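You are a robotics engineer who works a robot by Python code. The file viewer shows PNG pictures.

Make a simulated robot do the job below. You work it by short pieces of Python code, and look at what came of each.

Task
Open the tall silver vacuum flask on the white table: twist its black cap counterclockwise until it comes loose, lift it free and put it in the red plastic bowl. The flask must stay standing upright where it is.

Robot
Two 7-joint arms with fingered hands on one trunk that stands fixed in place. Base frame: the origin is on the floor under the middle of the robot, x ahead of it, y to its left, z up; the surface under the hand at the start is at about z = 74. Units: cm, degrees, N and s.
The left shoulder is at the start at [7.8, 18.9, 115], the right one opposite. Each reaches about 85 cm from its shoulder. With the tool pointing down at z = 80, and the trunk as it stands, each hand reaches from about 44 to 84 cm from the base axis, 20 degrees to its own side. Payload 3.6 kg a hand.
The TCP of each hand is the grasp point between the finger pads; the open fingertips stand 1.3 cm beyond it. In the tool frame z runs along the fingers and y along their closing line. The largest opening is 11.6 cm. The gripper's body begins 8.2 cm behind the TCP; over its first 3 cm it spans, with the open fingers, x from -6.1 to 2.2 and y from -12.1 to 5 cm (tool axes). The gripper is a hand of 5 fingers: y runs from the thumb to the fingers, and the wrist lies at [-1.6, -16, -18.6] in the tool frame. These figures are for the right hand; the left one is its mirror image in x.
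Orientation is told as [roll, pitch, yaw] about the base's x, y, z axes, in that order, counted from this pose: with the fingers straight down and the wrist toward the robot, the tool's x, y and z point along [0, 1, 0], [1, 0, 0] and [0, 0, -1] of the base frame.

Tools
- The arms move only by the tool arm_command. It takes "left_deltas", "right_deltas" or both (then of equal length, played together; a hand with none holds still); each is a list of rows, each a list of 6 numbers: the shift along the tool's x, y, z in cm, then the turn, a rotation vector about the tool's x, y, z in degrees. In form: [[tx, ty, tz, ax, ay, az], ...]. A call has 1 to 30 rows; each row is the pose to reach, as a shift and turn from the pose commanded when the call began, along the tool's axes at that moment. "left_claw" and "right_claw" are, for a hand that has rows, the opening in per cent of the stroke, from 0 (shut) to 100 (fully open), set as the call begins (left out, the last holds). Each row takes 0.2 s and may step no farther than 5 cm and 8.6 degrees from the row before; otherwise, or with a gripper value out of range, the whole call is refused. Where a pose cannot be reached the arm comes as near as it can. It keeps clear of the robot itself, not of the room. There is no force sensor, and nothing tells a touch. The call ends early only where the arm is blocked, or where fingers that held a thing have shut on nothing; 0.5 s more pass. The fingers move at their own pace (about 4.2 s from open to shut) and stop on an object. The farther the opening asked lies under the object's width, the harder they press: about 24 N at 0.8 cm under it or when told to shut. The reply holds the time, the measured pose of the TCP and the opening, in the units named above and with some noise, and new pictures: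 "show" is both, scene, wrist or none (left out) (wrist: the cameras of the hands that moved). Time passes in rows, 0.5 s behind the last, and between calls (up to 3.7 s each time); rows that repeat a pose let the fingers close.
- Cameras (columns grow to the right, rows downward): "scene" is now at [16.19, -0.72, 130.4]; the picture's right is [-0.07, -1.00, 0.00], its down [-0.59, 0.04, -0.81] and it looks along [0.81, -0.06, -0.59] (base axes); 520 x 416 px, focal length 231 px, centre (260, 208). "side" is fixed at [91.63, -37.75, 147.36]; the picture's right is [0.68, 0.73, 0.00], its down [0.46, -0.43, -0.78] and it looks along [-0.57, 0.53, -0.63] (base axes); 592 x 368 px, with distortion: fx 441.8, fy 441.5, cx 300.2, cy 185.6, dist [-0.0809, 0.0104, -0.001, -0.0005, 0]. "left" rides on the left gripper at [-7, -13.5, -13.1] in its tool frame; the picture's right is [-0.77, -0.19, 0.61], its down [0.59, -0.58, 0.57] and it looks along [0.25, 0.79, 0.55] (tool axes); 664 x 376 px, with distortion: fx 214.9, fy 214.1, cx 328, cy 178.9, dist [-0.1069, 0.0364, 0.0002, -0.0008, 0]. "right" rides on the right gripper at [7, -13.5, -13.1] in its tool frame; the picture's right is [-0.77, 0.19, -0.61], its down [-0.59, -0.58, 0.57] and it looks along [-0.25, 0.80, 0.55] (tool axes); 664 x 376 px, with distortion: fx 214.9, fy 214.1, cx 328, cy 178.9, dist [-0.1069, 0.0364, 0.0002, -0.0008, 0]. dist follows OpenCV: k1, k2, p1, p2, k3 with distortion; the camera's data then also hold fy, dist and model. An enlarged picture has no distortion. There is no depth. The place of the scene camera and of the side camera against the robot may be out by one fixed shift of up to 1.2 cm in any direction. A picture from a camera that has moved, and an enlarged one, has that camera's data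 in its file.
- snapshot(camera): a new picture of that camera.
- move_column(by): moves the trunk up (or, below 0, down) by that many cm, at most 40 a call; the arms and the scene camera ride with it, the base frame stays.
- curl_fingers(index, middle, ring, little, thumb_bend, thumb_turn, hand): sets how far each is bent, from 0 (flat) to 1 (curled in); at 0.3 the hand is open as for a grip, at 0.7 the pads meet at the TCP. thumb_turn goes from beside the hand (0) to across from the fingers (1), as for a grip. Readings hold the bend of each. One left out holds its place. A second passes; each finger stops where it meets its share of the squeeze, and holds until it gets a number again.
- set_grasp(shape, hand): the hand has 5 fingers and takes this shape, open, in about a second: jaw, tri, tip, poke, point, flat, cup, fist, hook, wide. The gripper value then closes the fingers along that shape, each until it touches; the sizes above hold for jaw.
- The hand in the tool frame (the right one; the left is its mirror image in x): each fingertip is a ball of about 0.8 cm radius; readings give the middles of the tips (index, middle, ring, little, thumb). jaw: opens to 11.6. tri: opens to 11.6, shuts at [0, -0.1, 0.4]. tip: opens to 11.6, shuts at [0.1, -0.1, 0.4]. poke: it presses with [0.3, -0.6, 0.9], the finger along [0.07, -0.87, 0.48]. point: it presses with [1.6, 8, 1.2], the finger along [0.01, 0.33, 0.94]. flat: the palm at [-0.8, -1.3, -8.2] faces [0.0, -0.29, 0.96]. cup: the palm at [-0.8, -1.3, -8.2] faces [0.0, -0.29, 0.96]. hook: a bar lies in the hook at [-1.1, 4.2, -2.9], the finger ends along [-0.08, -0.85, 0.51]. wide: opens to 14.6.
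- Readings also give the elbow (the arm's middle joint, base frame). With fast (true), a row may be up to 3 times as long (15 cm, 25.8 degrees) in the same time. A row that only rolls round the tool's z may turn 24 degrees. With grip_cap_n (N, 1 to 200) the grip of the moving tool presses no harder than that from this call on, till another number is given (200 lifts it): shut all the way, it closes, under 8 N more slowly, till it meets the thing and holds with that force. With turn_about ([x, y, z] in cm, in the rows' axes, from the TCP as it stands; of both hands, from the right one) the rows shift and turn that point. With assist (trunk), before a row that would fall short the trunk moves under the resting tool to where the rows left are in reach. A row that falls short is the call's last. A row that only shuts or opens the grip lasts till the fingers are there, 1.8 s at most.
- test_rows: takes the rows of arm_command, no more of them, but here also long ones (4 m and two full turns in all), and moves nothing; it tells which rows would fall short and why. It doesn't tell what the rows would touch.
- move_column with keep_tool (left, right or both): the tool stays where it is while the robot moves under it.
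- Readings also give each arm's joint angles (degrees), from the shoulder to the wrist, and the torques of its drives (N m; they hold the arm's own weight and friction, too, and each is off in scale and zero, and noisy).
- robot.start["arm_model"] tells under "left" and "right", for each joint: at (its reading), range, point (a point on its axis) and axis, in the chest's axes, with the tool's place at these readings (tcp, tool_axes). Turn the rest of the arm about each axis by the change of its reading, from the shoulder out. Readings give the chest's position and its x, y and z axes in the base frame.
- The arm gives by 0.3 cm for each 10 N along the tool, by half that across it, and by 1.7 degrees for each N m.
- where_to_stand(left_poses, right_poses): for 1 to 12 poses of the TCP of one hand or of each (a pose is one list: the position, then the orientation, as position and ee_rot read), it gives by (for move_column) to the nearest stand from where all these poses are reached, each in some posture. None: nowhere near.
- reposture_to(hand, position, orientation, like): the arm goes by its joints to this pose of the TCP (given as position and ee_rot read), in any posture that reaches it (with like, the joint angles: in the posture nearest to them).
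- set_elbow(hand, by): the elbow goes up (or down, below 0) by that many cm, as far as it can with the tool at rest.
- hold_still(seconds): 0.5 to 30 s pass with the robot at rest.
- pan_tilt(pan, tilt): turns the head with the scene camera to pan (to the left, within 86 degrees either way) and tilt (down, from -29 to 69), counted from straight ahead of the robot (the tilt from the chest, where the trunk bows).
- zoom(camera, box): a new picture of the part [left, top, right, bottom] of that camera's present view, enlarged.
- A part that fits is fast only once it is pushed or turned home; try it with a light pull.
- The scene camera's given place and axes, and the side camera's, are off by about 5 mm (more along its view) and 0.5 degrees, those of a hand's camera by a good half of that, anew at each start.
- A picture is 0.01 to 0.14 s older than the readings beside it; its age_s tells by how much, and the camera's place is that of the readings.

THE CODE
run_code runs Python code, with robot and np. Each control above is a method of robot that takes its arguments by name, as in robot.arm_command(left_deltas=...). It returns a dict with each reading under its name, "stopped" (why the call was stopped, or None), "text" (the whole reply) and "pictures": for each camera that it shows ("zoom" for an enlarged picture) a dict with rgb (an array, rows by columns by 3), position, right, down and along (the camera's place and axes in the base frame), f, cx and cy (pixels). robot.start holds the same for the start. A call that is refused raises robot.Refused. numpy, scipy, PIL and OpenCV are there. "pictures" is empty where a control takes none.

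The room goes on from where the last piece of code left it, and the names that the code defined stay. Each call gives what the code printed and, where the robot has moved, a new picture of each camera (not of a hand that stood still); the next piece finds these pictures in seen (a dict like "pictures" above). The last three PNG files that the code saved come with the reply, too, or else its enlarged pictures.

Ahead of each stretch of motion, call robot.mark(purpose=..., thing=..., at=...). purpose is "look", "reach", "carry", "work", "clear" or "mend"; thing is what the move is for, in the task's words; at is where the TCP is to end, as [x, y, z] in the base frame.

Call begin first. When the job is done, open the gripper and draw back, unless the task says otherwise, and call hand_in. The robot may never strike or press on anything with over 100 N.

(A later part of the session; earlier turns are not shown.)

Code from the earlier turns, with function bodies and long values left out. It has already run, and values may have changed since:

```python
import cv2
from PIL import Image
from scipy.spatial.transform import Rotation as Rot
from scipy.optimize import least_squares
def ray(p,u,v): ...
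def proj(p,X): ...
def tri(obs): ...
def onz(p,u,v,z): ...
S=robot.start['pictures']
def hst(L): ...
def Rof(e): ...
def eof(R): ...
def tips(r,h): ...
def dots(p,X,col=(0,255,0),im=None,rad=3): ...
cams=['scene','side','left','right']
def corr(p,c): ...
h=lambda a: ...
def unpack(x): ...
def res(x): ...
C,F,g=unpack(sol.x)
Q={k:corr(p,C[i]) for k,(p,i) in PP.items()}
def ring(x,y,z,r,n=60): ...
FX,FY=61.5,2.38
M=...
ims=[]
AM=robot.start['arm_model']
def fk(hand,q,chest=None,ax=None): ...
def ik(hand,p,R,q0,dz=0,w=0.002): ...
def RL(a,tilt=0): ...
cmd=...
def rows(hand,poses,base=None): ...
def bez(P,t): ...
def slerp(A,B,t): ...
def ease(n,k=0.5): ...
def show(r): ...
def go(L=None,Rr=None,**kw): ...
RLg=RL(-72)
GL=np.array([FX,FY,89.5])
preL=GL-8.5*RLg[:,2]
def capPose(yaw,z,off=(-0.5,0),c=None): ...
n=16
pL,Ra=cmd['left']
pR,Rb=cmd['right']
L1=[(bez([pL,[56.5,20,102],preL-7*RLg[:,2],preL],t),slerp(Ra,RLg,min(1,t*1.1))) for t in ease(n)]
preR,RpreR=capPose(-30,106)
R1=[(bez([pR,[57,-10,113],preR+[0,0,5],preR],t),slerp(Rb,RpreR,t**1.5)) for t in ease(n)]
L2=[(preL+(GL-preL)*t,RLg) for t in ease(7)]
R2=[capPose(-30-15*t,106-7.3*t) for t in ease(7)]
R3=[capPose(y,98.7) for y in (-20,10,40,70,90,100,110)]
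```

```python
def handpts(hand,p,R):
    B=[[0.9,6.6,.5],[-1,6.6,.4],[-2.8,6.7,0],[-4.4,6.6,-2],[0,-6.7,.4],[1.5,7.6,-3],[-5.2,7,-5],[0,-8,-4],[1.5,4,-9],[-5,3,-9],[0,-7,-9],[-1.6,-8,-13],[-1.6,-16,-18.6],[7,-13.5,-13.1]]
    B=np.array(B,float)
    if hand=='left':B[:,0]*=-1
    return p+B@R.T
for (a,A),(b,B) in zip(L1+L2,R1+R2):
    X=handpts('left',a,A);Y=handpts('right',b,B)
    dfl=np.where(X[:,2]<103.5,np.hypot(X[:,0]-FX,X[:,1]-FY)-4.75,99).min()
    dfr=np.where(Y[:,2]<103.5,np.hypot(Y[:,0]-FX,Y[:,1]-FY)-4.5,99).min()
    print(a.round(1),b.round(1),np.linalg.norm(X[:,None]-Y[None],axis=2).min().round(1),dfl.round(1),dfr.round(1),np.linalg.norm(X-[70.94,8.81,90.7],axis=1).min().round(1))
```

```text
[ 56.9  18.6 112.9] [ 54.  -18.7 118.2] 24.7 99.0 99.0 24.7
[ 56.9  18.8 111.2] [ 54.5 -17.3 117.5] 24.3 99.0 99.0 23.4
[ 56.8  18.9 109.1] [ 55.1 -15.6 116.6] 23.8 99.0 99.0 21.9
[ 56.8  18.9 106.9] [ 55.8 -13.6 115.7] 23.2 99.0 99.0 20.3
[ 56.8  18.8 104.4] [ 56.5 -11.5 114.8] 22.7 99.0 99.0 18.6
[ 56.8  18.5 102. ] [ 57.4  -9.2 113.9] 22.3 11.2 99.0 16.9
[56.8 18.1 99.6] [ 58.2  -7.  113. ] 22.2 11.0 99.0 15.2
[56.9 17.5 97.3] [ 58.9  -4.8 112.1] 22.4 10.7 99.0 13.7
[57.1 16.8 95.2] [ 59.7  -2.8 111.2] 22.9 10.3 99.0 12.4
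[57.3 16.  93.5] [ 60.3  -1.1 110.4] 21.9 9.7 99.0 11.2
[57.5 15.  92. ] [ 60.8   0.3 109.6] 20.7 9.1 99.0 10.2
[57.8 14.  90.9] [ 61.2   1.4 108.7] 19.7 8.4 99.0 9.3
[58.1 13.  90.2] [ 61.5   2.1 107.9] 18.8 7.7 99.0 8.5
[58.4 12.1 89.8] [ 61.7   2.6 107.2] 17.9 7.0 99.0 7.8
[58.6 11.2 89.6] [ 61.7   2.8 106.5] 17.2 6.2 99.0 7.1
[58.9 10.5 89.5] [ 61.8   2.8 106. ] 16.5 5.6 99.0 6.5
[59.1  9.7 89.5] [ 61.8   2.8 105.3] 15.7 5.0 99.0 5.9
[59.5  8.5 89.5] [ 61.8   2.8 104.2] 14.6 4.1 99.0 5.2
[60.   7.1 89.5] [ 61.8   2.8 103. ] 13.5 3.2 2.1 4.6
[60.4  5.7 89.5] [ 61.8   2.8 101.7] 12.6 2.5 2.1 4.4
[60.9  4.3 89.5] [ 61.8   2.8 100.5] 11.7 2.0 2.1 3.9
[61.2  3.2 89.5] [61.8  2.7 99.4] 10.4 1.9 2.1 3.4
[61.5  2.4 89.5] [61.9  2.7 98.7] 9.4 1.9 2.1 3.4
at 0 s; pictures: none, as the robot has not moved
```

```python
robot.mark(purpose='reach',thing='tall silver vacuum flask',at=[float(v) for v in GL])
r=go(L1,R1,left_claw=100,right_claw=100);show(r)
```

```text
stopped None clock 3.7 chest [3.97, -0.02, 114.29]
  left position [58.97, 10.36, 89.63]
  left ee_rot [-90.1, 0.2, 17.9]
  left finger_gap 11.58
  left bend [0.3, 0.3, 0.3, 0.3, 0.3, 0.98]
  left fingertips [[-0.87, 6.6, 0.52], [0.98, 6.66, 0.53], [2.78, 6.63, 0.01], [4.38, 6.63, -2.0], [-0.05, -6.72, 0.36]]
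  left joint angles [8.1, 11.9, -0.4, 104.8, 64.2, -23.4, 40.5]
  left joint torques [8.46, 2.58, 1.72, 7.97, 0.28, 1.06, -0.13]
  left elbow [9.45, 25.34, 83.07]
  right position [61.68, 2.53, 105.92]
  right ee_rot [-0.3, 0.0, -30.0]
  right finger_gap 11.6
  right bend [0.3, 0.3, 0.3, 0.3, 0.3, 0.98]
  right fingertips [[0.9, 6.63, 0.48], [-1.01, 6.58, 0.51], [-2.83, 6.57, 0.05], [-4.42, 6.56, -2.06], [-0.06, -6.69, 0.38]]
  right joint angles [108.9, 28.2, -75.9, 83.7, 57.2, -104.1, 102.0]
  right joint torques [18.62, 4.27, 7.7, -1.62, -1.24, -0.29, -0.06]
  right elbow [38.68, -18.08, 123.77]
at 4 s; pictures: scene, right, left, side
```

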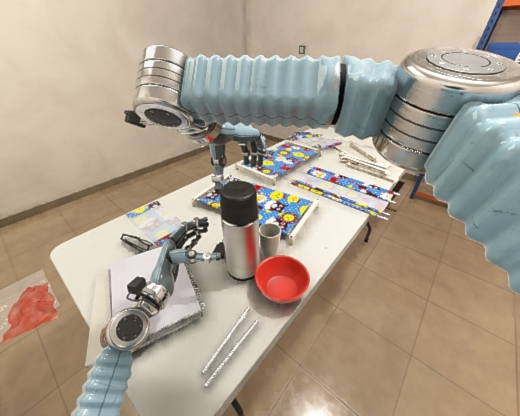

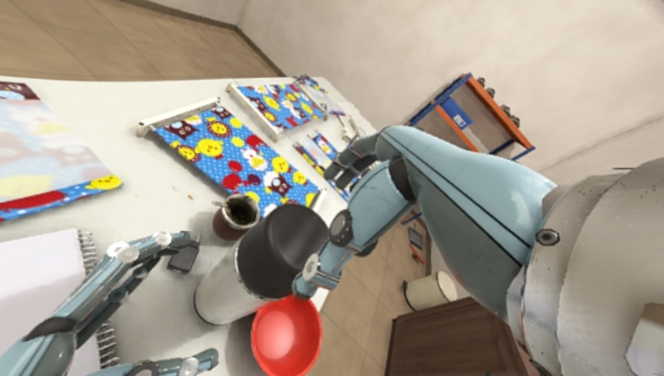

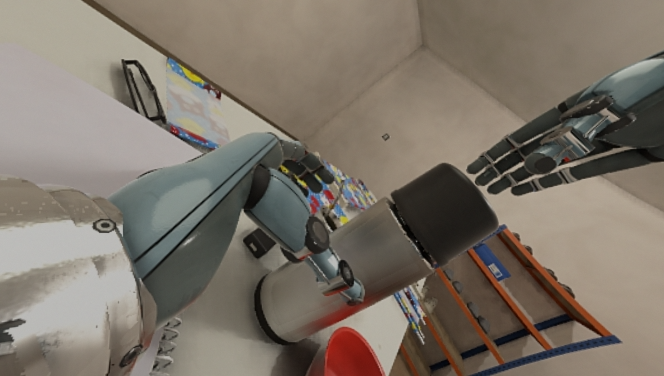

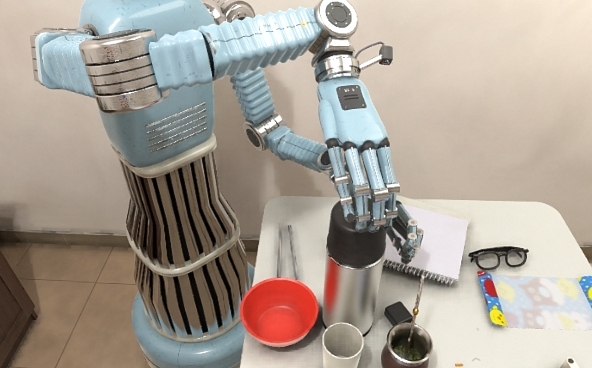

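```python
def handcorr(name,p):
    i=cams.index(name);s=S[name]
    A0=np.stack([s['right'],s['down'],s['along']],1);A1=np.stack([p['right'],p['down'],p['along']],1);D=A1@A0.T
    return corr(p,np.concatenate([D@C[i,:3],D@C[i,3:]]))
def view(name,box,X=None,s=2):
    p=robot.zoom(camera=name,box=box)['pictures']['zoom'];q=handcorr(name,p)
    q['rgb']=cv2.resize(q['rgb'],None,fx=s,fy=s,interpolation=cv2.INTER_CUBIC);q['f']*=s;q['cx']=q['cx']*s+(s-1)/2;q['cy']=q['cy']*s+(s-1)/2
    if name=='left':q['rgb']=np.clip(q['rgb']*1.5,0,255).astype(np.uint8)
    return q,(dots(q,X,rad=1) if X is not None else q['rgb'])
T=np.vstack([tips(r,'left'),tips(r,'right')])
qL,im=view('left',[240,130,540,360],np.vstack([M,T]));Image.fromarray(im).save('d0.png')
qR,im=view('right',[170,180,360,376],np.vstack([M,T]));Image.fromarray(im).save('d1.png')
qS,im=view('scene',[160,130,320,300],np.vstack([M,T]));Image.fromarray(im).save('d2.png')
```

```text
at 4 s; pictures: d0.png, d1.png, d2.png
```

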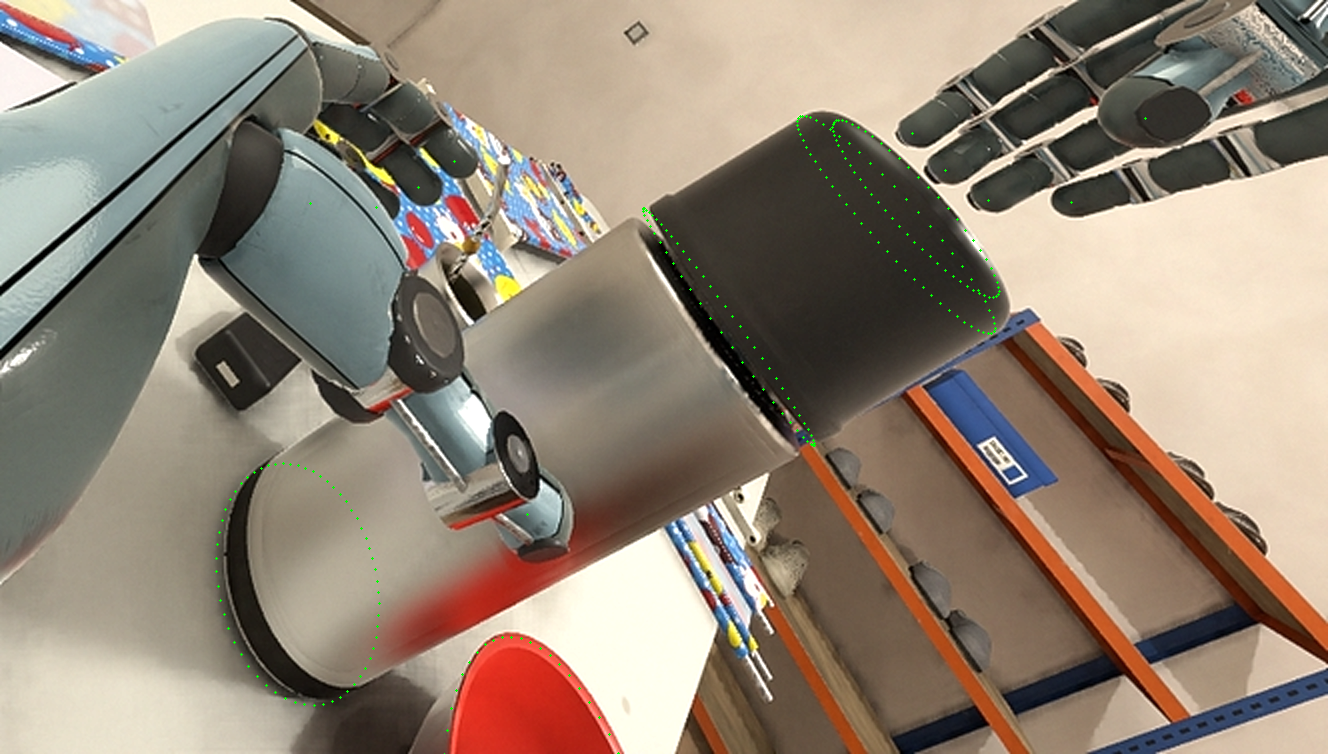

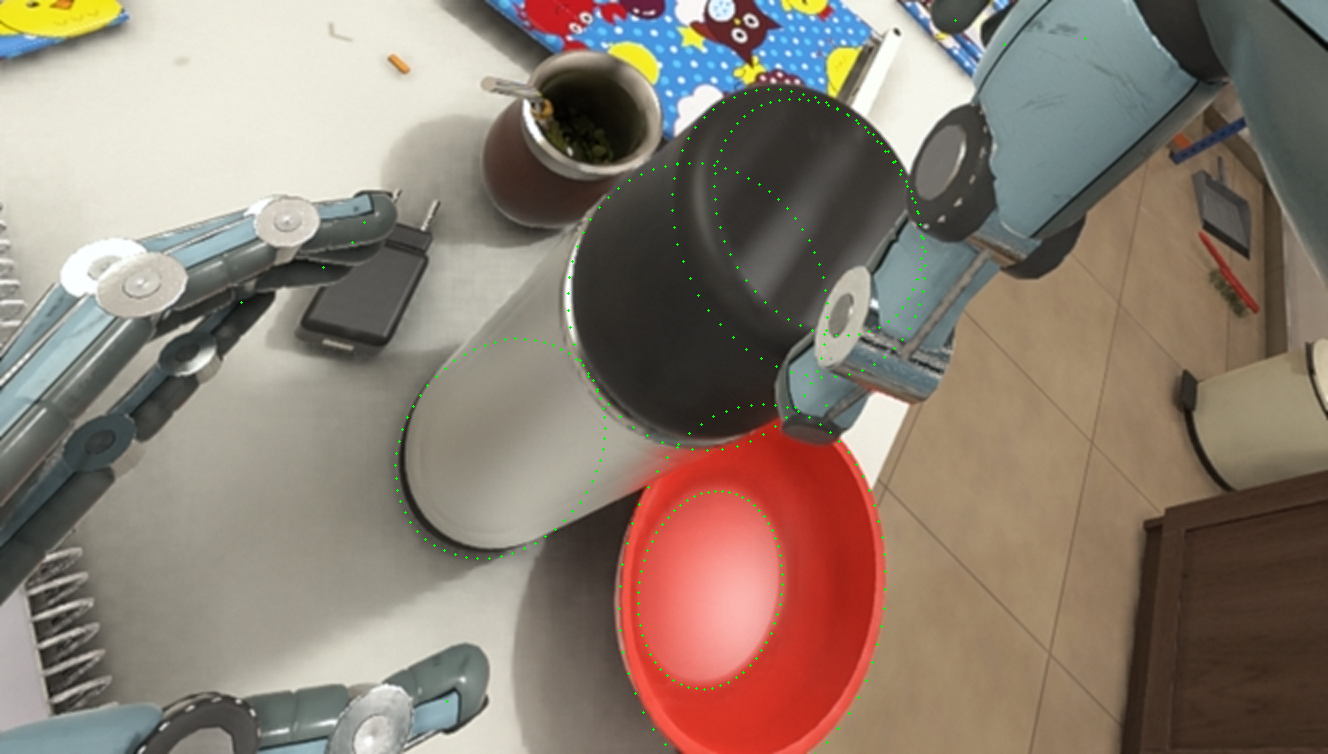

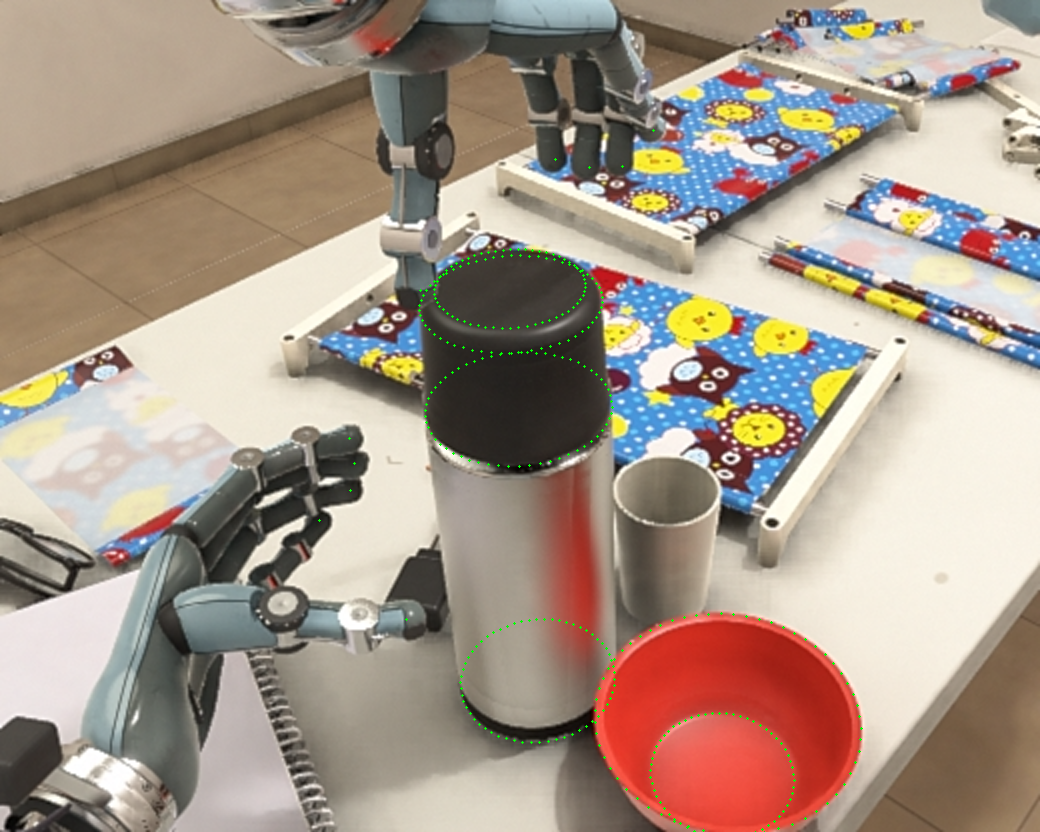

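```python
cmd['right']=(cmd['right'][0]+[-0.06,-0.17,-0.05],cmd['right'][1])
cmd['left']=(cmd['left'][0]+[0.05,-0.05,0.06],cmd['left'][1])
GL=np.array([FX,FY,89.5])+0.4*RLg[:,2]
p0=cmd['left'][0]
L2=[(p0+(GL-p0)*t,RLg) for t in ease(7)]
R2=[capPose(-30-15*t,106-7.2*t) for t in ease(7)]
robot.mark(purpose='reach',thing='tall silver vacuum flask',at=[float(v) for v in GL])
r=go(L2,R2);show(r)
if not r['stopped']:
    r=go([L2[-1]],None,left_claw=0);show(r)
```

```text
stopped None clock 5.6 chest [3.88, 0.03, 114.31]
  left position [61.66, 1.93, 89.49]
  left ee_rot [-90.0, 0.2, 17.9]
  left finger_gap 11.58
  left bend [0.3, 0.3, 0.3, 0.3, 0.3, 0.98]
  left fingertips [[-0.87, 6.6, 0.52], [0.98, 6.66, 0.53], [2.78, 6.63, 0.01], [4.38, 6.63, -2.0], [-0.05, -6.72, 0.36]]
  left joint angles [14.1, 4.0, -7.3, 99.2, 44.1, -19.1, 52.3]
  left joint torques [9.84, -0.88, 0.71, 8.21, 0.09, 1.31, -0.18]
  left elbow [13.02, 20.67, 83.3]
  right position [61.81, 2.91, 98.83]
  right ee_rot [-0.2, 0.1, -45.1]
  right finger_gap 11.6
  right bend [0.3, 0.3, 0.3, 0.3, 0.3, 0.98]
  right fingertips [[0.9, 6.63, 0.48], [-1.01, 6.58, 0.51], [-2.83, 6.57, 0.05], [-4.42, 6.56, -2.06], [-0.06, -6.69, 0.38]]
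  right joint angles [108.2, 18.7, -86.3, 72.0, 62.1, -104.2, 116.5]
  right joint torques [19.37, 5.53, 6.27, -1.53, -1.21, -0.61, -0.11]
  right elbow [38.64, -13.44, 121.4]
stopped None clock 7.3 chest [3.88, 0.01, 114.34]
  left position [61.46, 2.02, 89.44]
  left ee_rot [-89.9, 0.1, 17.9]
  left finger_gap 9.34
  left bend [0.4, 0.39, 0.39, 0.42, 0.37, 0.99]
  left fingertips [[-0.84, 5.19, 0.46], [1.0, 5.19, 0.52], [2.81, 5.36, 0.06], [4.39, 5.3, -1.68], [0.0, -5.52, 0.82]]
  left joint angles [13.9, 4.1, -7.3, 99.3, 44.1, -18.9, 52.2]
  left joint torques [10.43, -0.79, 1.04, 7.82, 0.02, 1.55, -0.07]
  left elbow [12.67, 20.63, 83.32]
  right position [61.79, 2.92, 98.84]
  right ee_rot [-0.2, 0.2, -44.9]
  right finger_gap 11.6
  right bend [0.3, 0.3, 0.3, 0.3, 0.3, 0.98]
  right fingertips [[0.9, 6.63, 0.48], [-1.01, 6.58, 0.51], [-2.83, 6.57, 0.05], [-4.42, 6.56, -2.06], [-0.06, -6.69, 0.38]]
  right joint angles [108.2, 18.7, -86.3, 72.0, 62.1, -104.1, 116.4]
  right joint torques [19.15, 5.19, 6.47, -1.5, -1.17, -0.58, 0.06]
  right elbow [38.64, -13.44, 121.4]
at 7 s; pictures: scene, right, left, side
```

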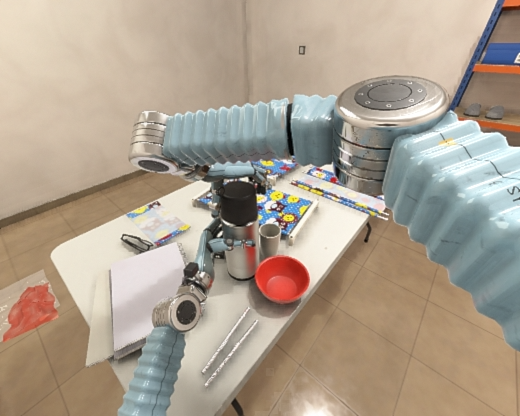

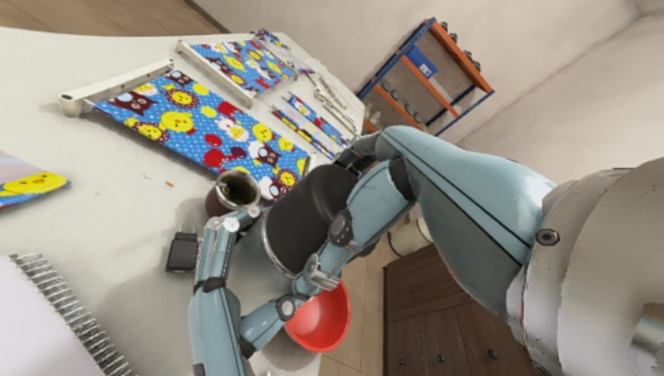

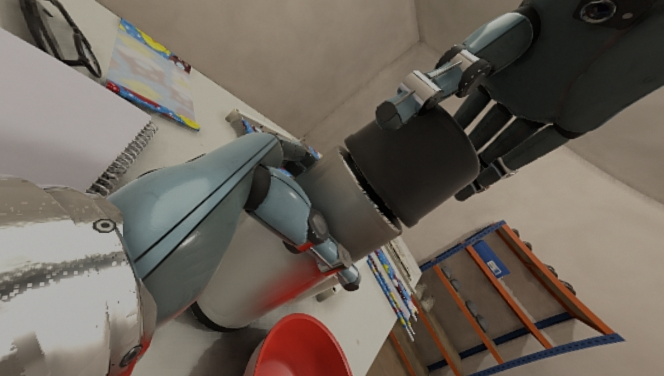

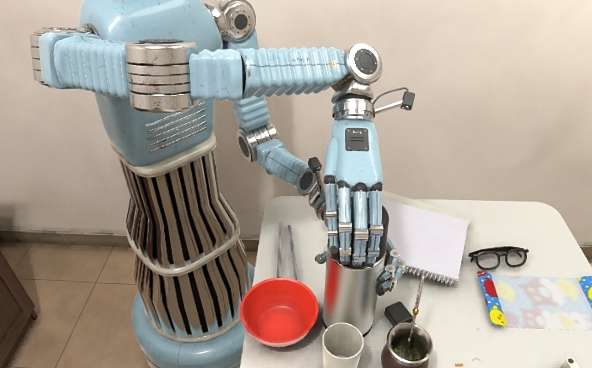

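```python
robot.mark(purpose='reach',thing='black cap',at=[float(v) for v in R2[-1][0]])
r=go(None,[R2[-1]],right_claw=0);show(r)
print(tips(r,'left'),tips(r,'right'))
T=np.vstack([tips(r,'left'),tips(r,'right')]);print(np.hypot(T[:,0]-FX,T[:,1]-FY))
qL,im=view('left',[240,70,540,300],np.vstack([M,T]));Image.fromarray(im).save('d0.png')
qR,im=view('right',[190,140,380,330],np.vstack([M,T]));Image.fromarray(im).save('d1.png')
qS,im=view('side',[260,170,450,368],np.vstack([M,T]));Image.fromarray(im).save('d2.png')
```

```text
stopped None clock 9.0 chest [3.92, 0.01, 114.34]
  left position [61.6, 1.87, 89.54]
  left ee_rot [-89.9, 0.1, 17.9]
  left finger_gap 9.37
  left bend [0.39, 0.39, 0.39, 0.42, 0.37, 0.98]
  left fingertips [[-0.84, 5.19, 0.46], [1.07, 5.25, 0.57], [2.81, 5.36, 0.06], [4.38, 5.22, -1.54], [0.02, -5.4, 0.67]]
  left joint angles [14.1, 4.1, -7.3, 99.3, 44.1, -19.2, 52.3]
  left joint torques [8.93, 0.3, 1.15, 7.75, 0.18, 1.57, -0.13]
  left elbow [12.68, 20.3, 83.14]
  right position [61.8, 2.95, 98.87]
  right ee_rot [-0.2, -0.4, -45.0]
  right finger_gap 9.59
  right bend [0.38, 0.37, 0.41, 0.42, 0.36, 0.99]
  right fingertips [[0.82, 5.42, 0.49], [-0.98, 5.54, 0.51], [-2.74, 4.99, 0.03], [-4.35, 5.24, -1.72], [0.0, -5.22, 0.68]]
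  right joint angles [108.3, 18.5, -86.5, 72.1, 61.8, -104.3, 116.6]
  right joint torques [18.31, 5.49, 5.65, -1.91, -1.26, -0.68, 0.04]
  right elbow [38.49, -13.51, 121.32]
[[66.68  3.03 90.37]
 [66.77  2.94 88.46]
 [66.71  3.46 86.72]
 [66.08  4.94 85.15]
 [56.67 -0.43 89.53]] [[ 66.21  -0.31  98.41]
 [ 65.03  -1.66  98.4 ]
 [ 63.39  -2.52  98.88]
 [ 62.42  -3.82 100.64]
 [ 58.11   6.64  98.15]]
[5.22 5.3  5.32 5.25 5.59 5.43 5.37 5.25 6.27 5.44]
at 9 s; pictures: scene, right, side, d0.png, d1.png, d2.png
```

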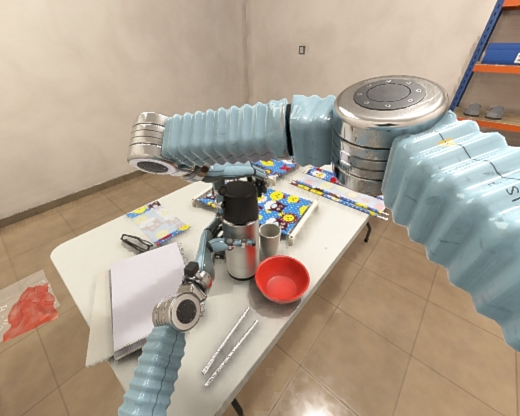

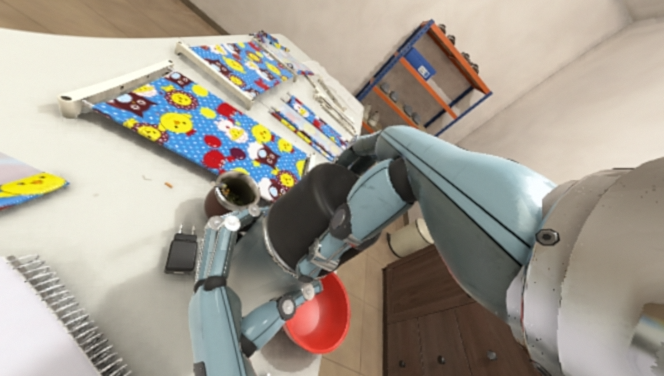

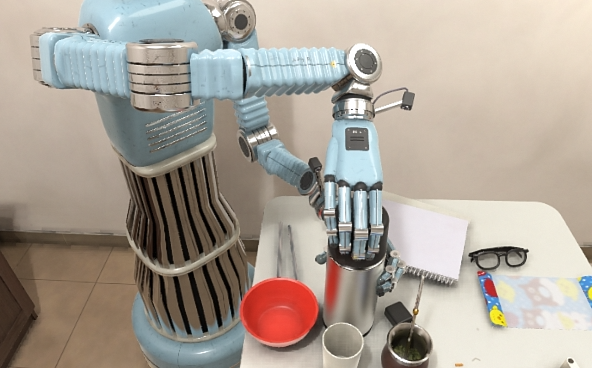

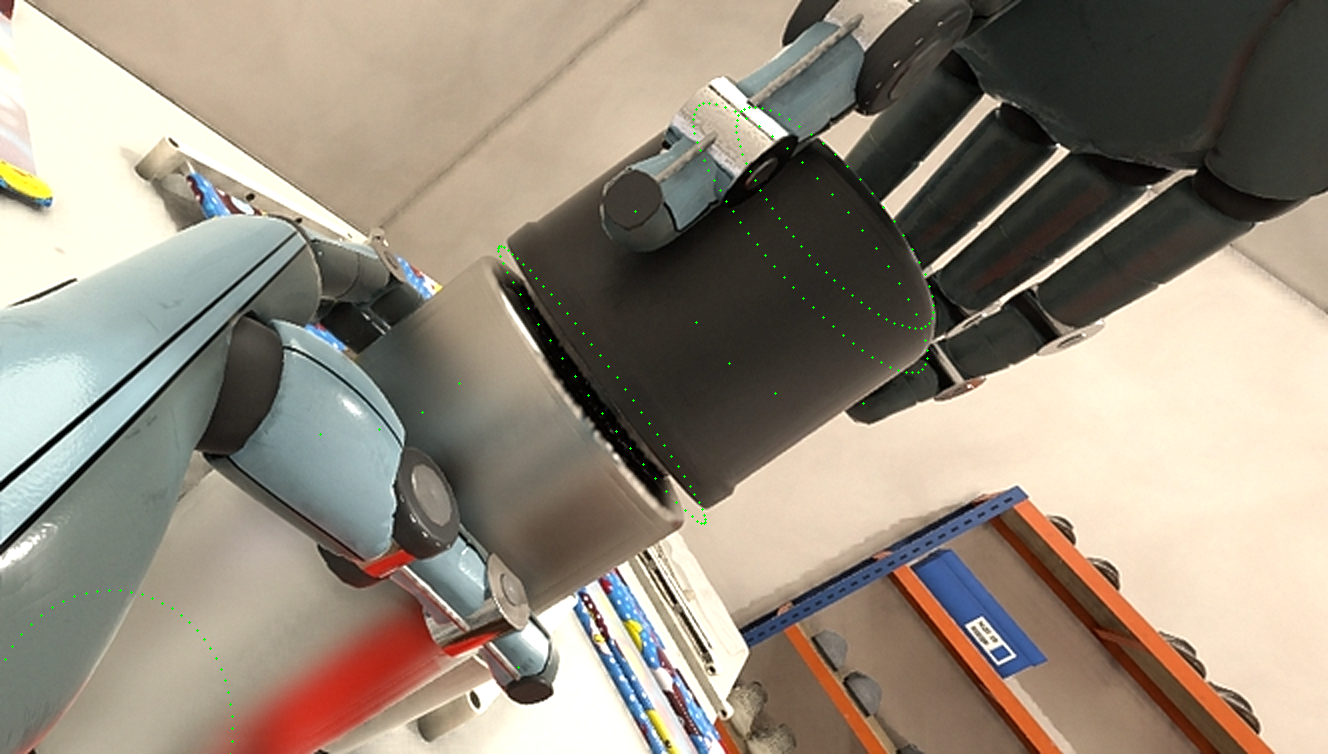

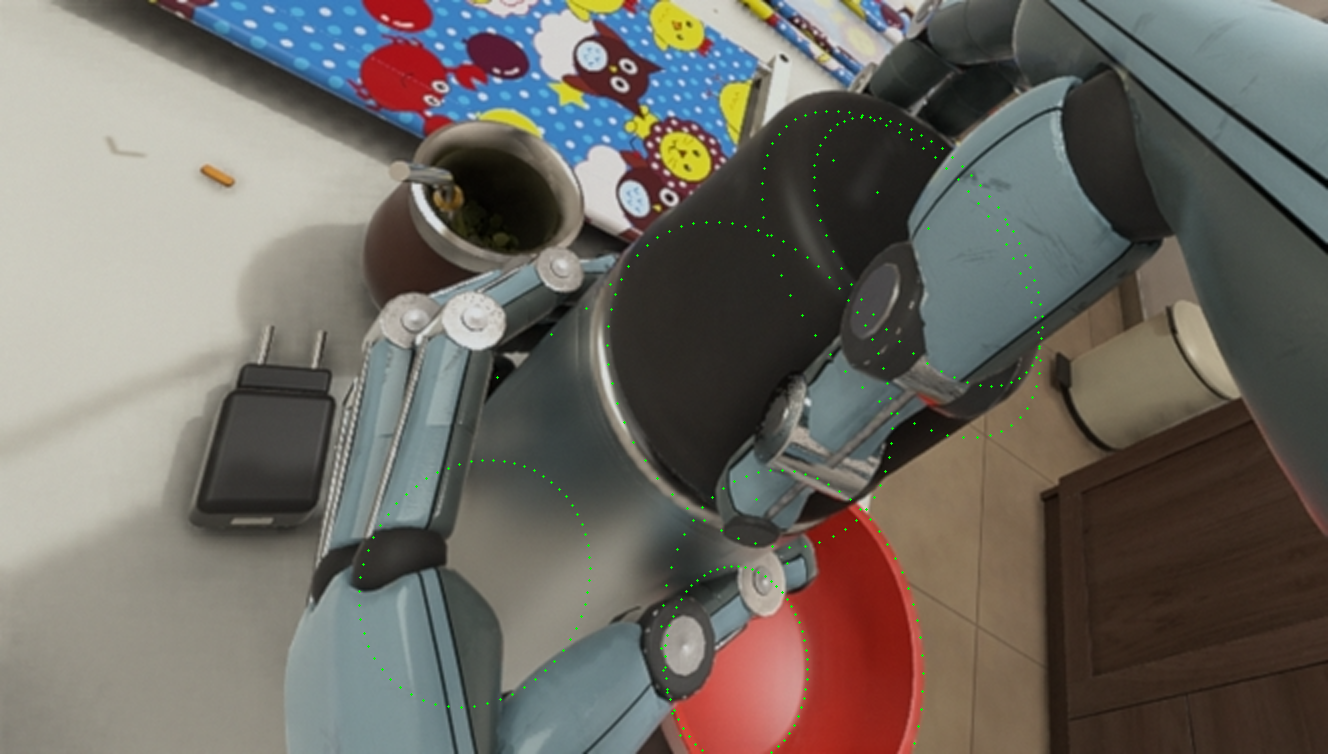

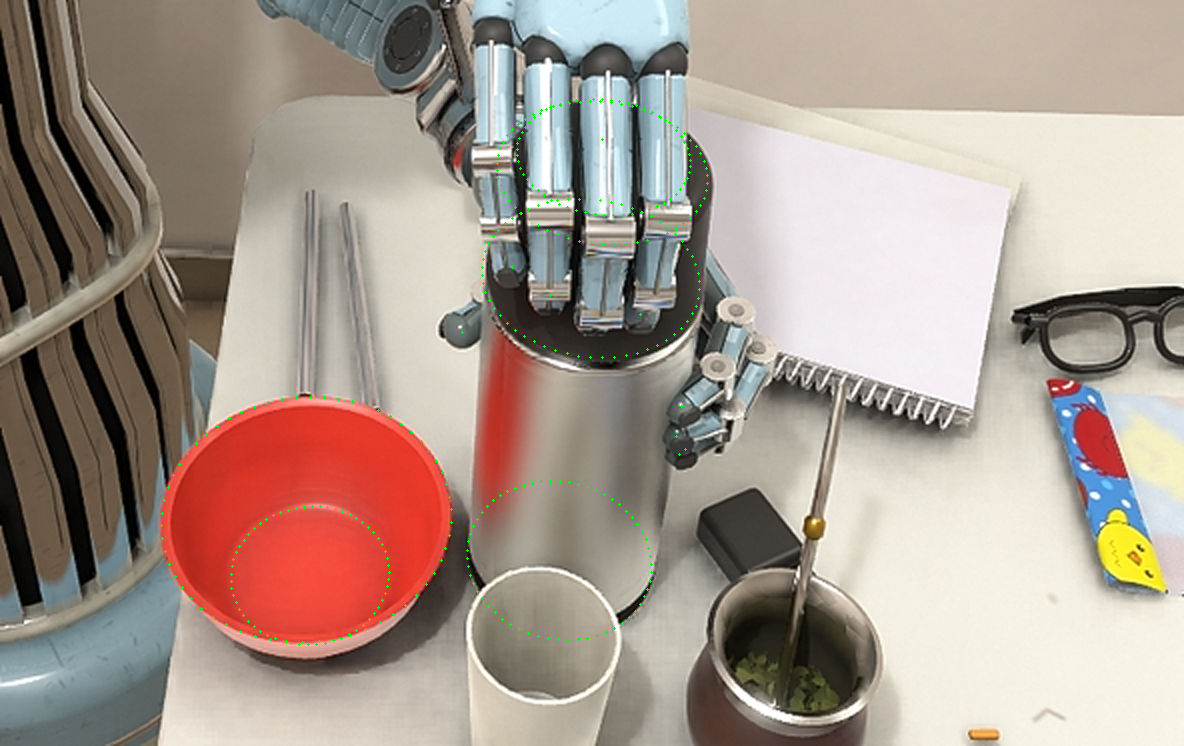

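```python
def avg(name,box,n=4):
    return np.mean([robot.zoom(camera=name,box=box)['pictures']['zoom']['rgb'].astype(float) for _ in range(n)],0)
def enh(a,g=8):
    y=a.mean(2);y=cv2.GaussianBlur(y,(0,0),0.8);b=cv2.GaussianBlur(y,(0,0),7)
    return np.repeat(np.clip(128+g*60*(y-b)/(b+20),0,255).astype(np.uint8)[...,None],3,2)
def marks(): return [avg('right',[250,155,380,285]),avg('left',[290,95,490,285])]
m0=marks()
cmd['right']=(np.array([61.81,2.91,98.84]),cmd['right'][1])
CC=(61.5,2.42);OFF=(-0.56,0.12)
print(capPose(-45,98.84,OFF,CC)[0])
robot.mark(purpose='work',thing='black cap',at=[float(v) for v in capPose(100,99,OFF,CC)[0]])
r=go(None,[capPose(-45+45*t,98.84+0.04*t,OFF,CC) for t in ease(8,0.6)]);show(r)
m1=marks()
Image.fromarray(np.vstack([hst([enh(a) for a in m]) for m in(m0,m1)])).save('e0.png')
Image.fromarray(np.vstack([hst([np.clip(a*1.6,0,255).astype(np.uint8) for a in m]) for m in(m0,m1)])).save('e1.png')
```

```text
[61.81  2.9  98.84]
stopped None clock 11.1 chest [3.83, 0.01, 114.02]
  left position [61.63, 1.99, 89.55]
  left ee_rot [-89.8, 0.3, 18.1]
  left finger_gap 9.38
  left bend [0.39, 0.39, 0.39, 0.42, 0.37, 0.99]
  left fingertips [[-0.84, 5.19, 0.46], [1.07, 5.25, 0.57], [2.81, 5.36, 0.06], [4.38, 5.22, -1.54], [0.02, -5.4, 0.67]]
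  left joint angles [14.1, 3.1, -6.4, 100.2, 42.8, -20.4, 52.7]
  left joint torques [8.83, 0.02, -0.04, 7.34, 0.3, 1.27, -0.27]
  left elbow [12.85, 19.89, 83.14]
  right position [61.25, 2.97, 98.99]
  right ee_rot [-0.2, -0.4, -0.2]
  right finger_gap 9.6
  right bend [0.38, 0.36, 0.41, 0.42, 0.37, 0.99]
  right fingertips [[0.81, 5.54, 0.36], [-1.02, 5.59, 0.49], [-2.8, 5.14, -0.08], [-4.35, 5.24, -1.72], [-0.09, -5.76, 0.54]]
  right joint angles [104.8, 42.0, -86.1, 102.9, 51.5, -75.8, 92.6]
  right joint torques [18.8, 5.17, 8.84, -2.87, -1.54, -0.01, -0.07]
  right elbow [37.62, -26.12, 122.65]
at 11 s; pictures: scene, right, side, e0.png, e1.png
```

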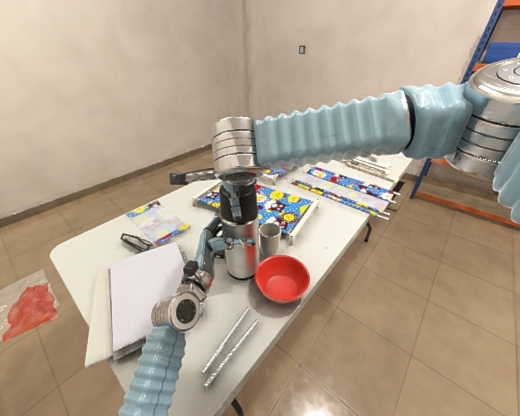

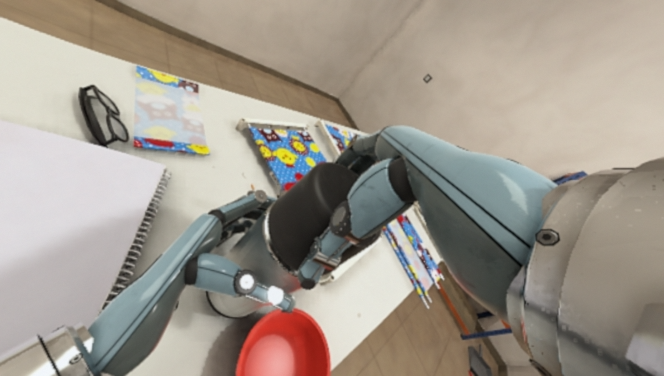

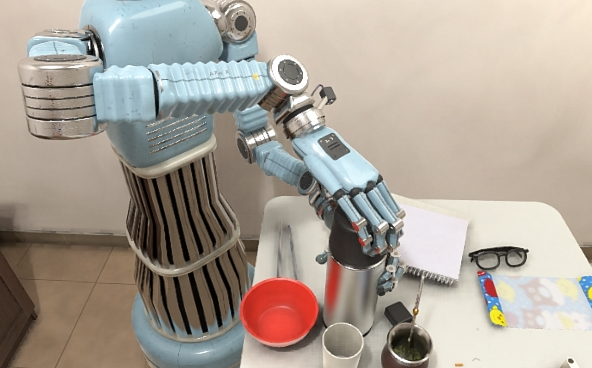

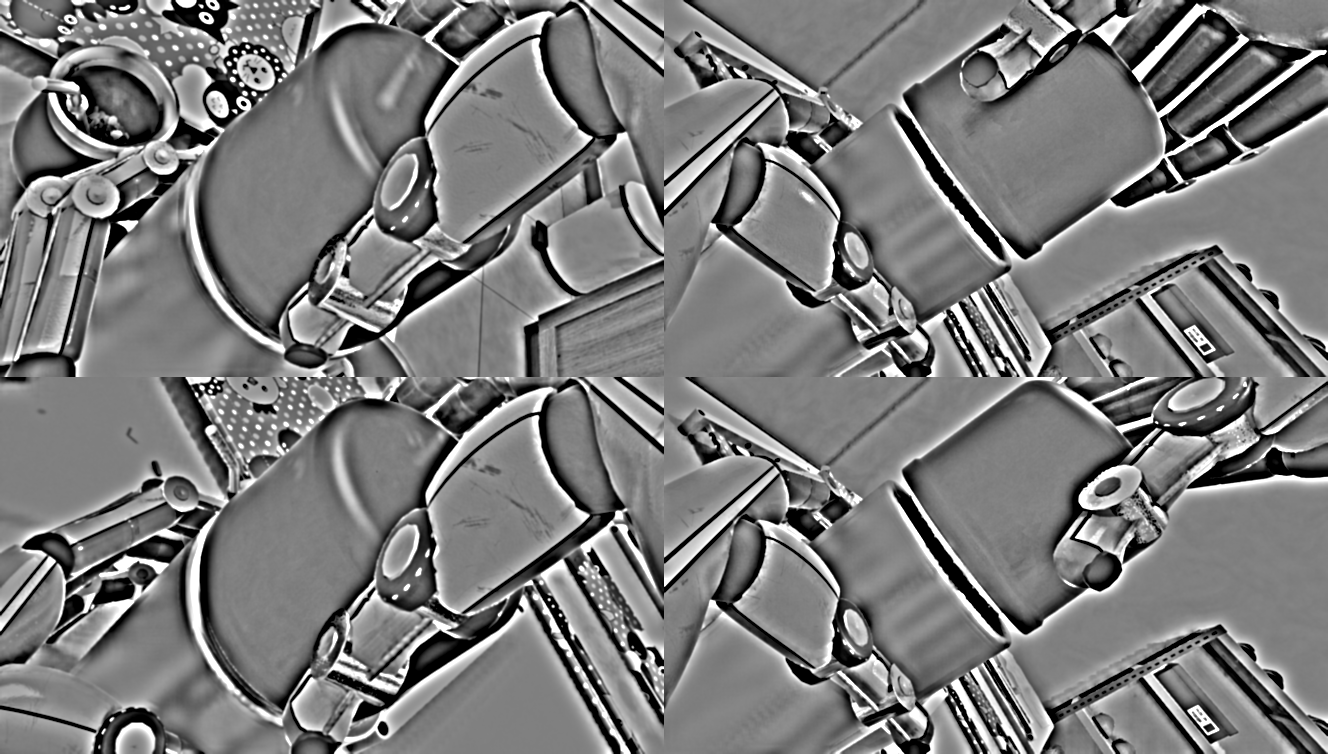

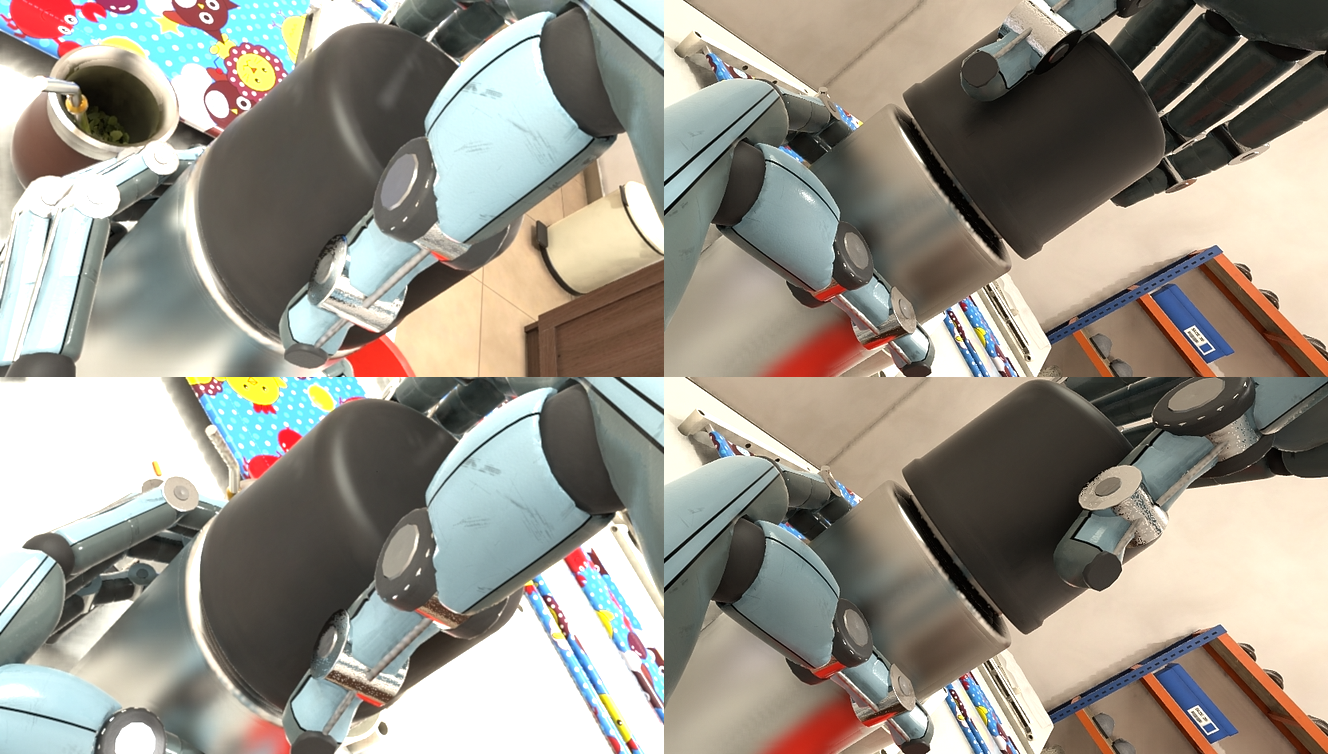

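```python
r=go(None,[capPose(100*t,98.88+0.1*t,OFF,CC) for t in ease(15,0.4)]);show(r)
m2=marks()
Image.fromarray(np.vstack([hst([enh(a) for a in m]) for m in(m0,m2)])).save('e0.png')
Image.fromarray(np.vstack([hst([np.clip(a*1.6,0,255).astype(np.uint8) for a in m]) for m in(m0,m2)])).save('e1.png')
```

```text
stopped None clock 14.5 chest [3.84, 0.04, 114.44]
  left position [61.4, 2.23, 89.54]
  left ee_rot [-89.9, -0.2, 18.3]
  left finger_gap 9.36
  left bend [0.39, 0.39, 0.39, 0.42, 0.37, 0.99]
  left fingertips [[-0.97, 5.17, 0.52], [1.07, 5.25, 0.57], [2.81, 5.36, 0.06], [4.38, 5.22, -1.54], [0.08, -5.56, 0.62]]
  left joint angles [13.6, 3.9, -7.2, 99.6, 43.9, -18.8, 52.2]
  left joint torques [11.25, -0.5, -0.13, 6.15, 0.06, 1.01, -0.17]
  left elbow [12.34, 20.55, 83.48]
  right position [61.17, 2.09, 99.07]
  right ee_rot [-0.5, -0.8, 99.3]
  right finger_gap 9.61
  right bend [0.38, 0.36, 0.41, 0.42, 0.37, 0.99]
  right fingertips [[0.81, 5.54, 0.36], [-1.05, 5.69, 0.41], [-2.79, 5.13, 0.04], [-4.35, 5.24, -1.72], [-0.11, -5.35, 0.6]]
  right joint angles [90.4, 34.8, -63.3, 45.6, 129.4, -78.8, -73.9]
  right joint torques [21.06, 0.52, 7.13, 3.23, 2.45, -0.81, 0.13]
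  right elbow [38.58, -24.92, 115.46]
at 15 s; pictures: scene, right, side, e0.png, e1.png
```

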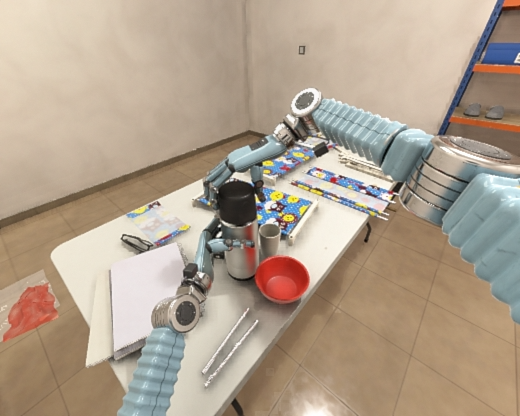

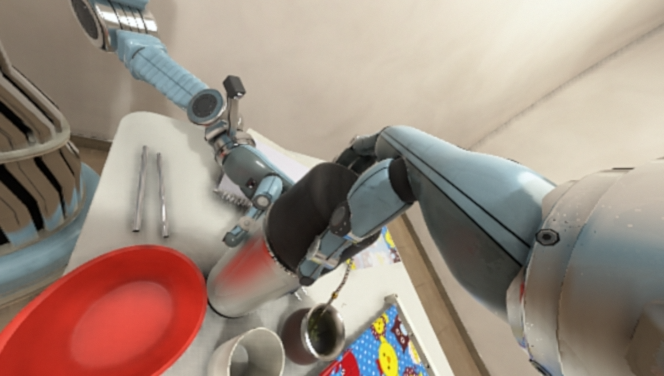

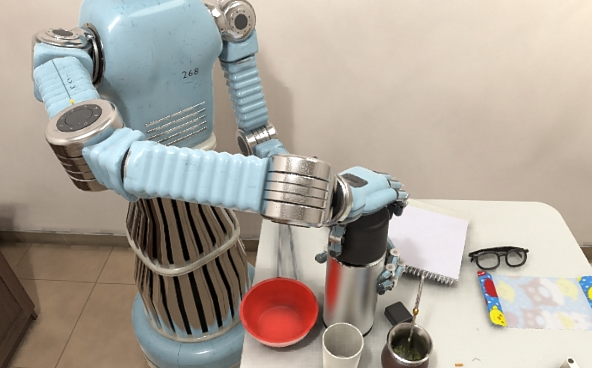

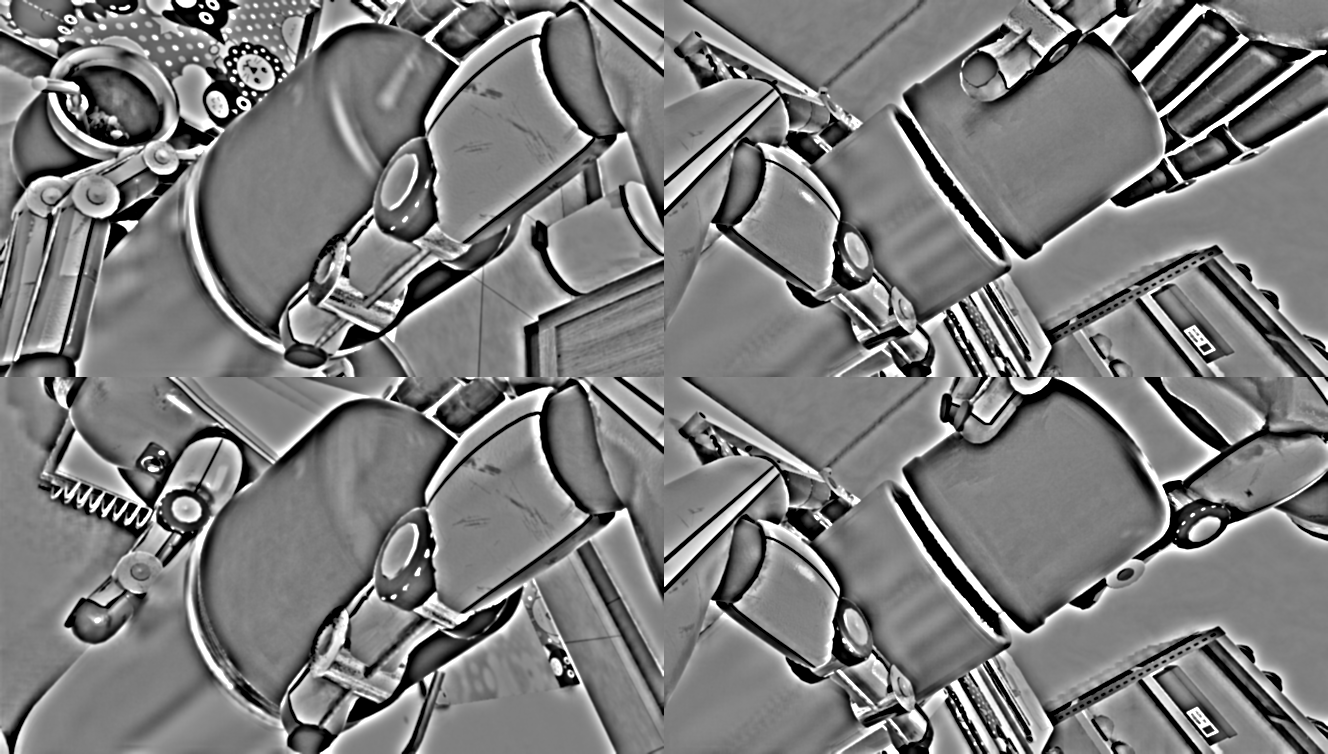

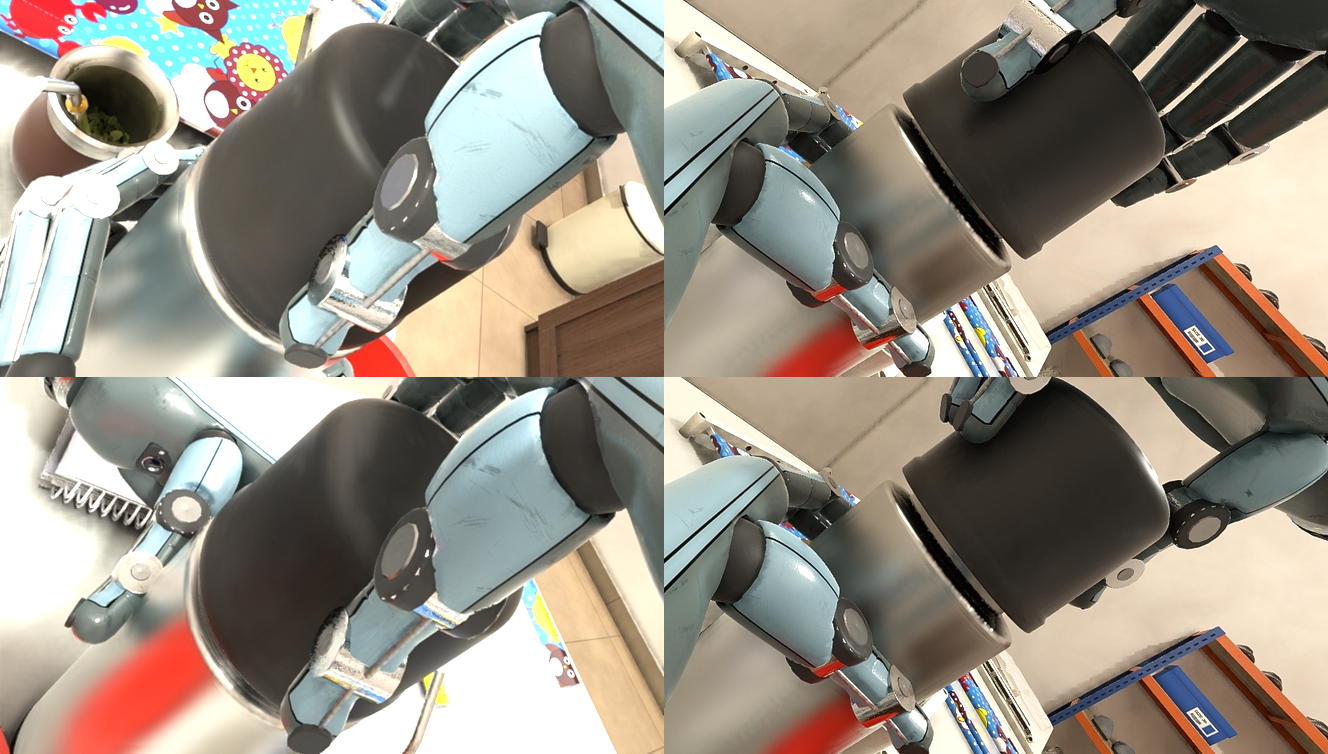

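```python
CC=(61.58,2.37);OFF=(-0.45,0.05)
def back(y0,y1,z1,n=19):
    p0,Ra=cmd['right'];d=p0-capPose(y0,z1,OFF,CC)[0];out=[cmd['right']]
    for t in ease(n,0.2):
        p,R=capPose(y0+(y1-y0)*t,z1,OFF,CC);out.append((p+d*(1-t),R))
    return out
B=back(100,-45,100.85)
robot.mark(purpose='reach',thing='black cap',at=[float(v) for v in B[-1][0]])
r=go(None,B,right_claw=100);show(r)
if not r['stopped']:
    r=go(None,[B[-1]],right_claw=0);show(r)
T=np.vstack([tips(r,'left'),tips(r,'right')]);print(np.hypot(T[:,0]-CC[0],T[:,1]-CC[1]))
m3=marks()
Image.fromarray(np.vstack([hst([np.clip(a*1.6,0,255).astype(np.uint8) for a in m]) for m in(m2,m3)])).save('e1.png')
```

```text
stopped None clock 20.2 chest [3.81, -0.0, 114.35]
  left position [61.5, 2.02, 89.55]
  left ee_rot [-89.8, 0.0, 17.8]
  left finger_gap 9.34
  left bend [0.39, 0.38, 0.38, 0.41, 0.37, 0.98]
  left fingertips [[-0.83, 5.34, 0.39], [1.02, 5.46, 0.37], [2.69, 5.38, 0.0], [4.45, 5.26, -1.75], [0.01, -5.67, 0.54]]
  left joint angles [14.0, 4.2, -7.4, 99.4, 44.2, -18.9, 52.2]
  left joint torques [11.2, 0.21, 0.83, 8.53, 0.43, 1.88, -0.05]
  left elbow [12.62, 20.69, 83.5]
  right position [61.84, 2.6, 100.75]
  right ee_rot [0.3, 0.0, -45.2]
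  right finger_gap 11.56
  right bend [0.3, 0.3, 0.3, 0.31, 0.3, 0.97]
  right fingertips [[0.76, 6.65, 0.51], [-0.97, 6.57, 0.54], [-2.71, 6.65, 0.07], [-4.42, 6.53, -1.94], [0.04, -6.63, 0.37]]
  right joint angles [114.1, 19.9, -92.1, 72.3, 69.5, -100.5, 117.6]
  right joint torques [18.78, 5.67, 5.76, -2.03, -1.2, -0.55, -0.04]
  right elbow [38.31, -13.35, 124.53]
stopped None clock 21.8 chest [3.81, -0.01, 114.35]
  left position [61.5, 1.94, 89.47]
  left ee_rot [-89.8, 0.0, 17.7]
  left finger_gap 9.39
  left bend [0.39, 0.38, 0.38, 0.41, 0.37, 0.98]
  left fingertips [[-0.83, 5.34, 0.39], [1.02, 5.46, 0.37], [2.83, 5.59, -0.11], [4.45, 5.26, -1.75], [-0.04, -5.62, 0.55]]
  left joint angles [14.0, 4.0, -7.3, 99.4, 44.1, -19.1, 52.2]
  left joint torques [10.42, -0.14, 1.7, 7.88, 0.18, 1.9, -0.14]
  left elbow [12.66, 20.73, 83.24]
  right position [61.85, 2.59, 100.76]
  right ee_rot [0.4, -0.1, -45.0]
  right finger_gap 9.27
  right bend [0.4, 0.4, 0.43, 0.44, 0.37, 0.99]
  right fingertips [[0.83, 5.09, 0.59], [-0.98, 5.22, 0.41], [-2.74, 4.7, -0.14], [-4.39, 5.02, -1.58], [0.01, -5.23, 0.75]]
  right joint angles [114.2, 19.9, -92.1, 72.5, 69.3, -100.5, 117.6]
  right joint torques [18.76, 5.77, 5.37, -2.45, -1.29, -0.75, -0.05]
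  right elbow [38.31, -13.35, 124.53]
[5.19 5.31 5.39 5.24 5.9  5.26 5.29 5.31 6.48 5.21]
at 22 s; pictures: scene, right, side, e1.png
```

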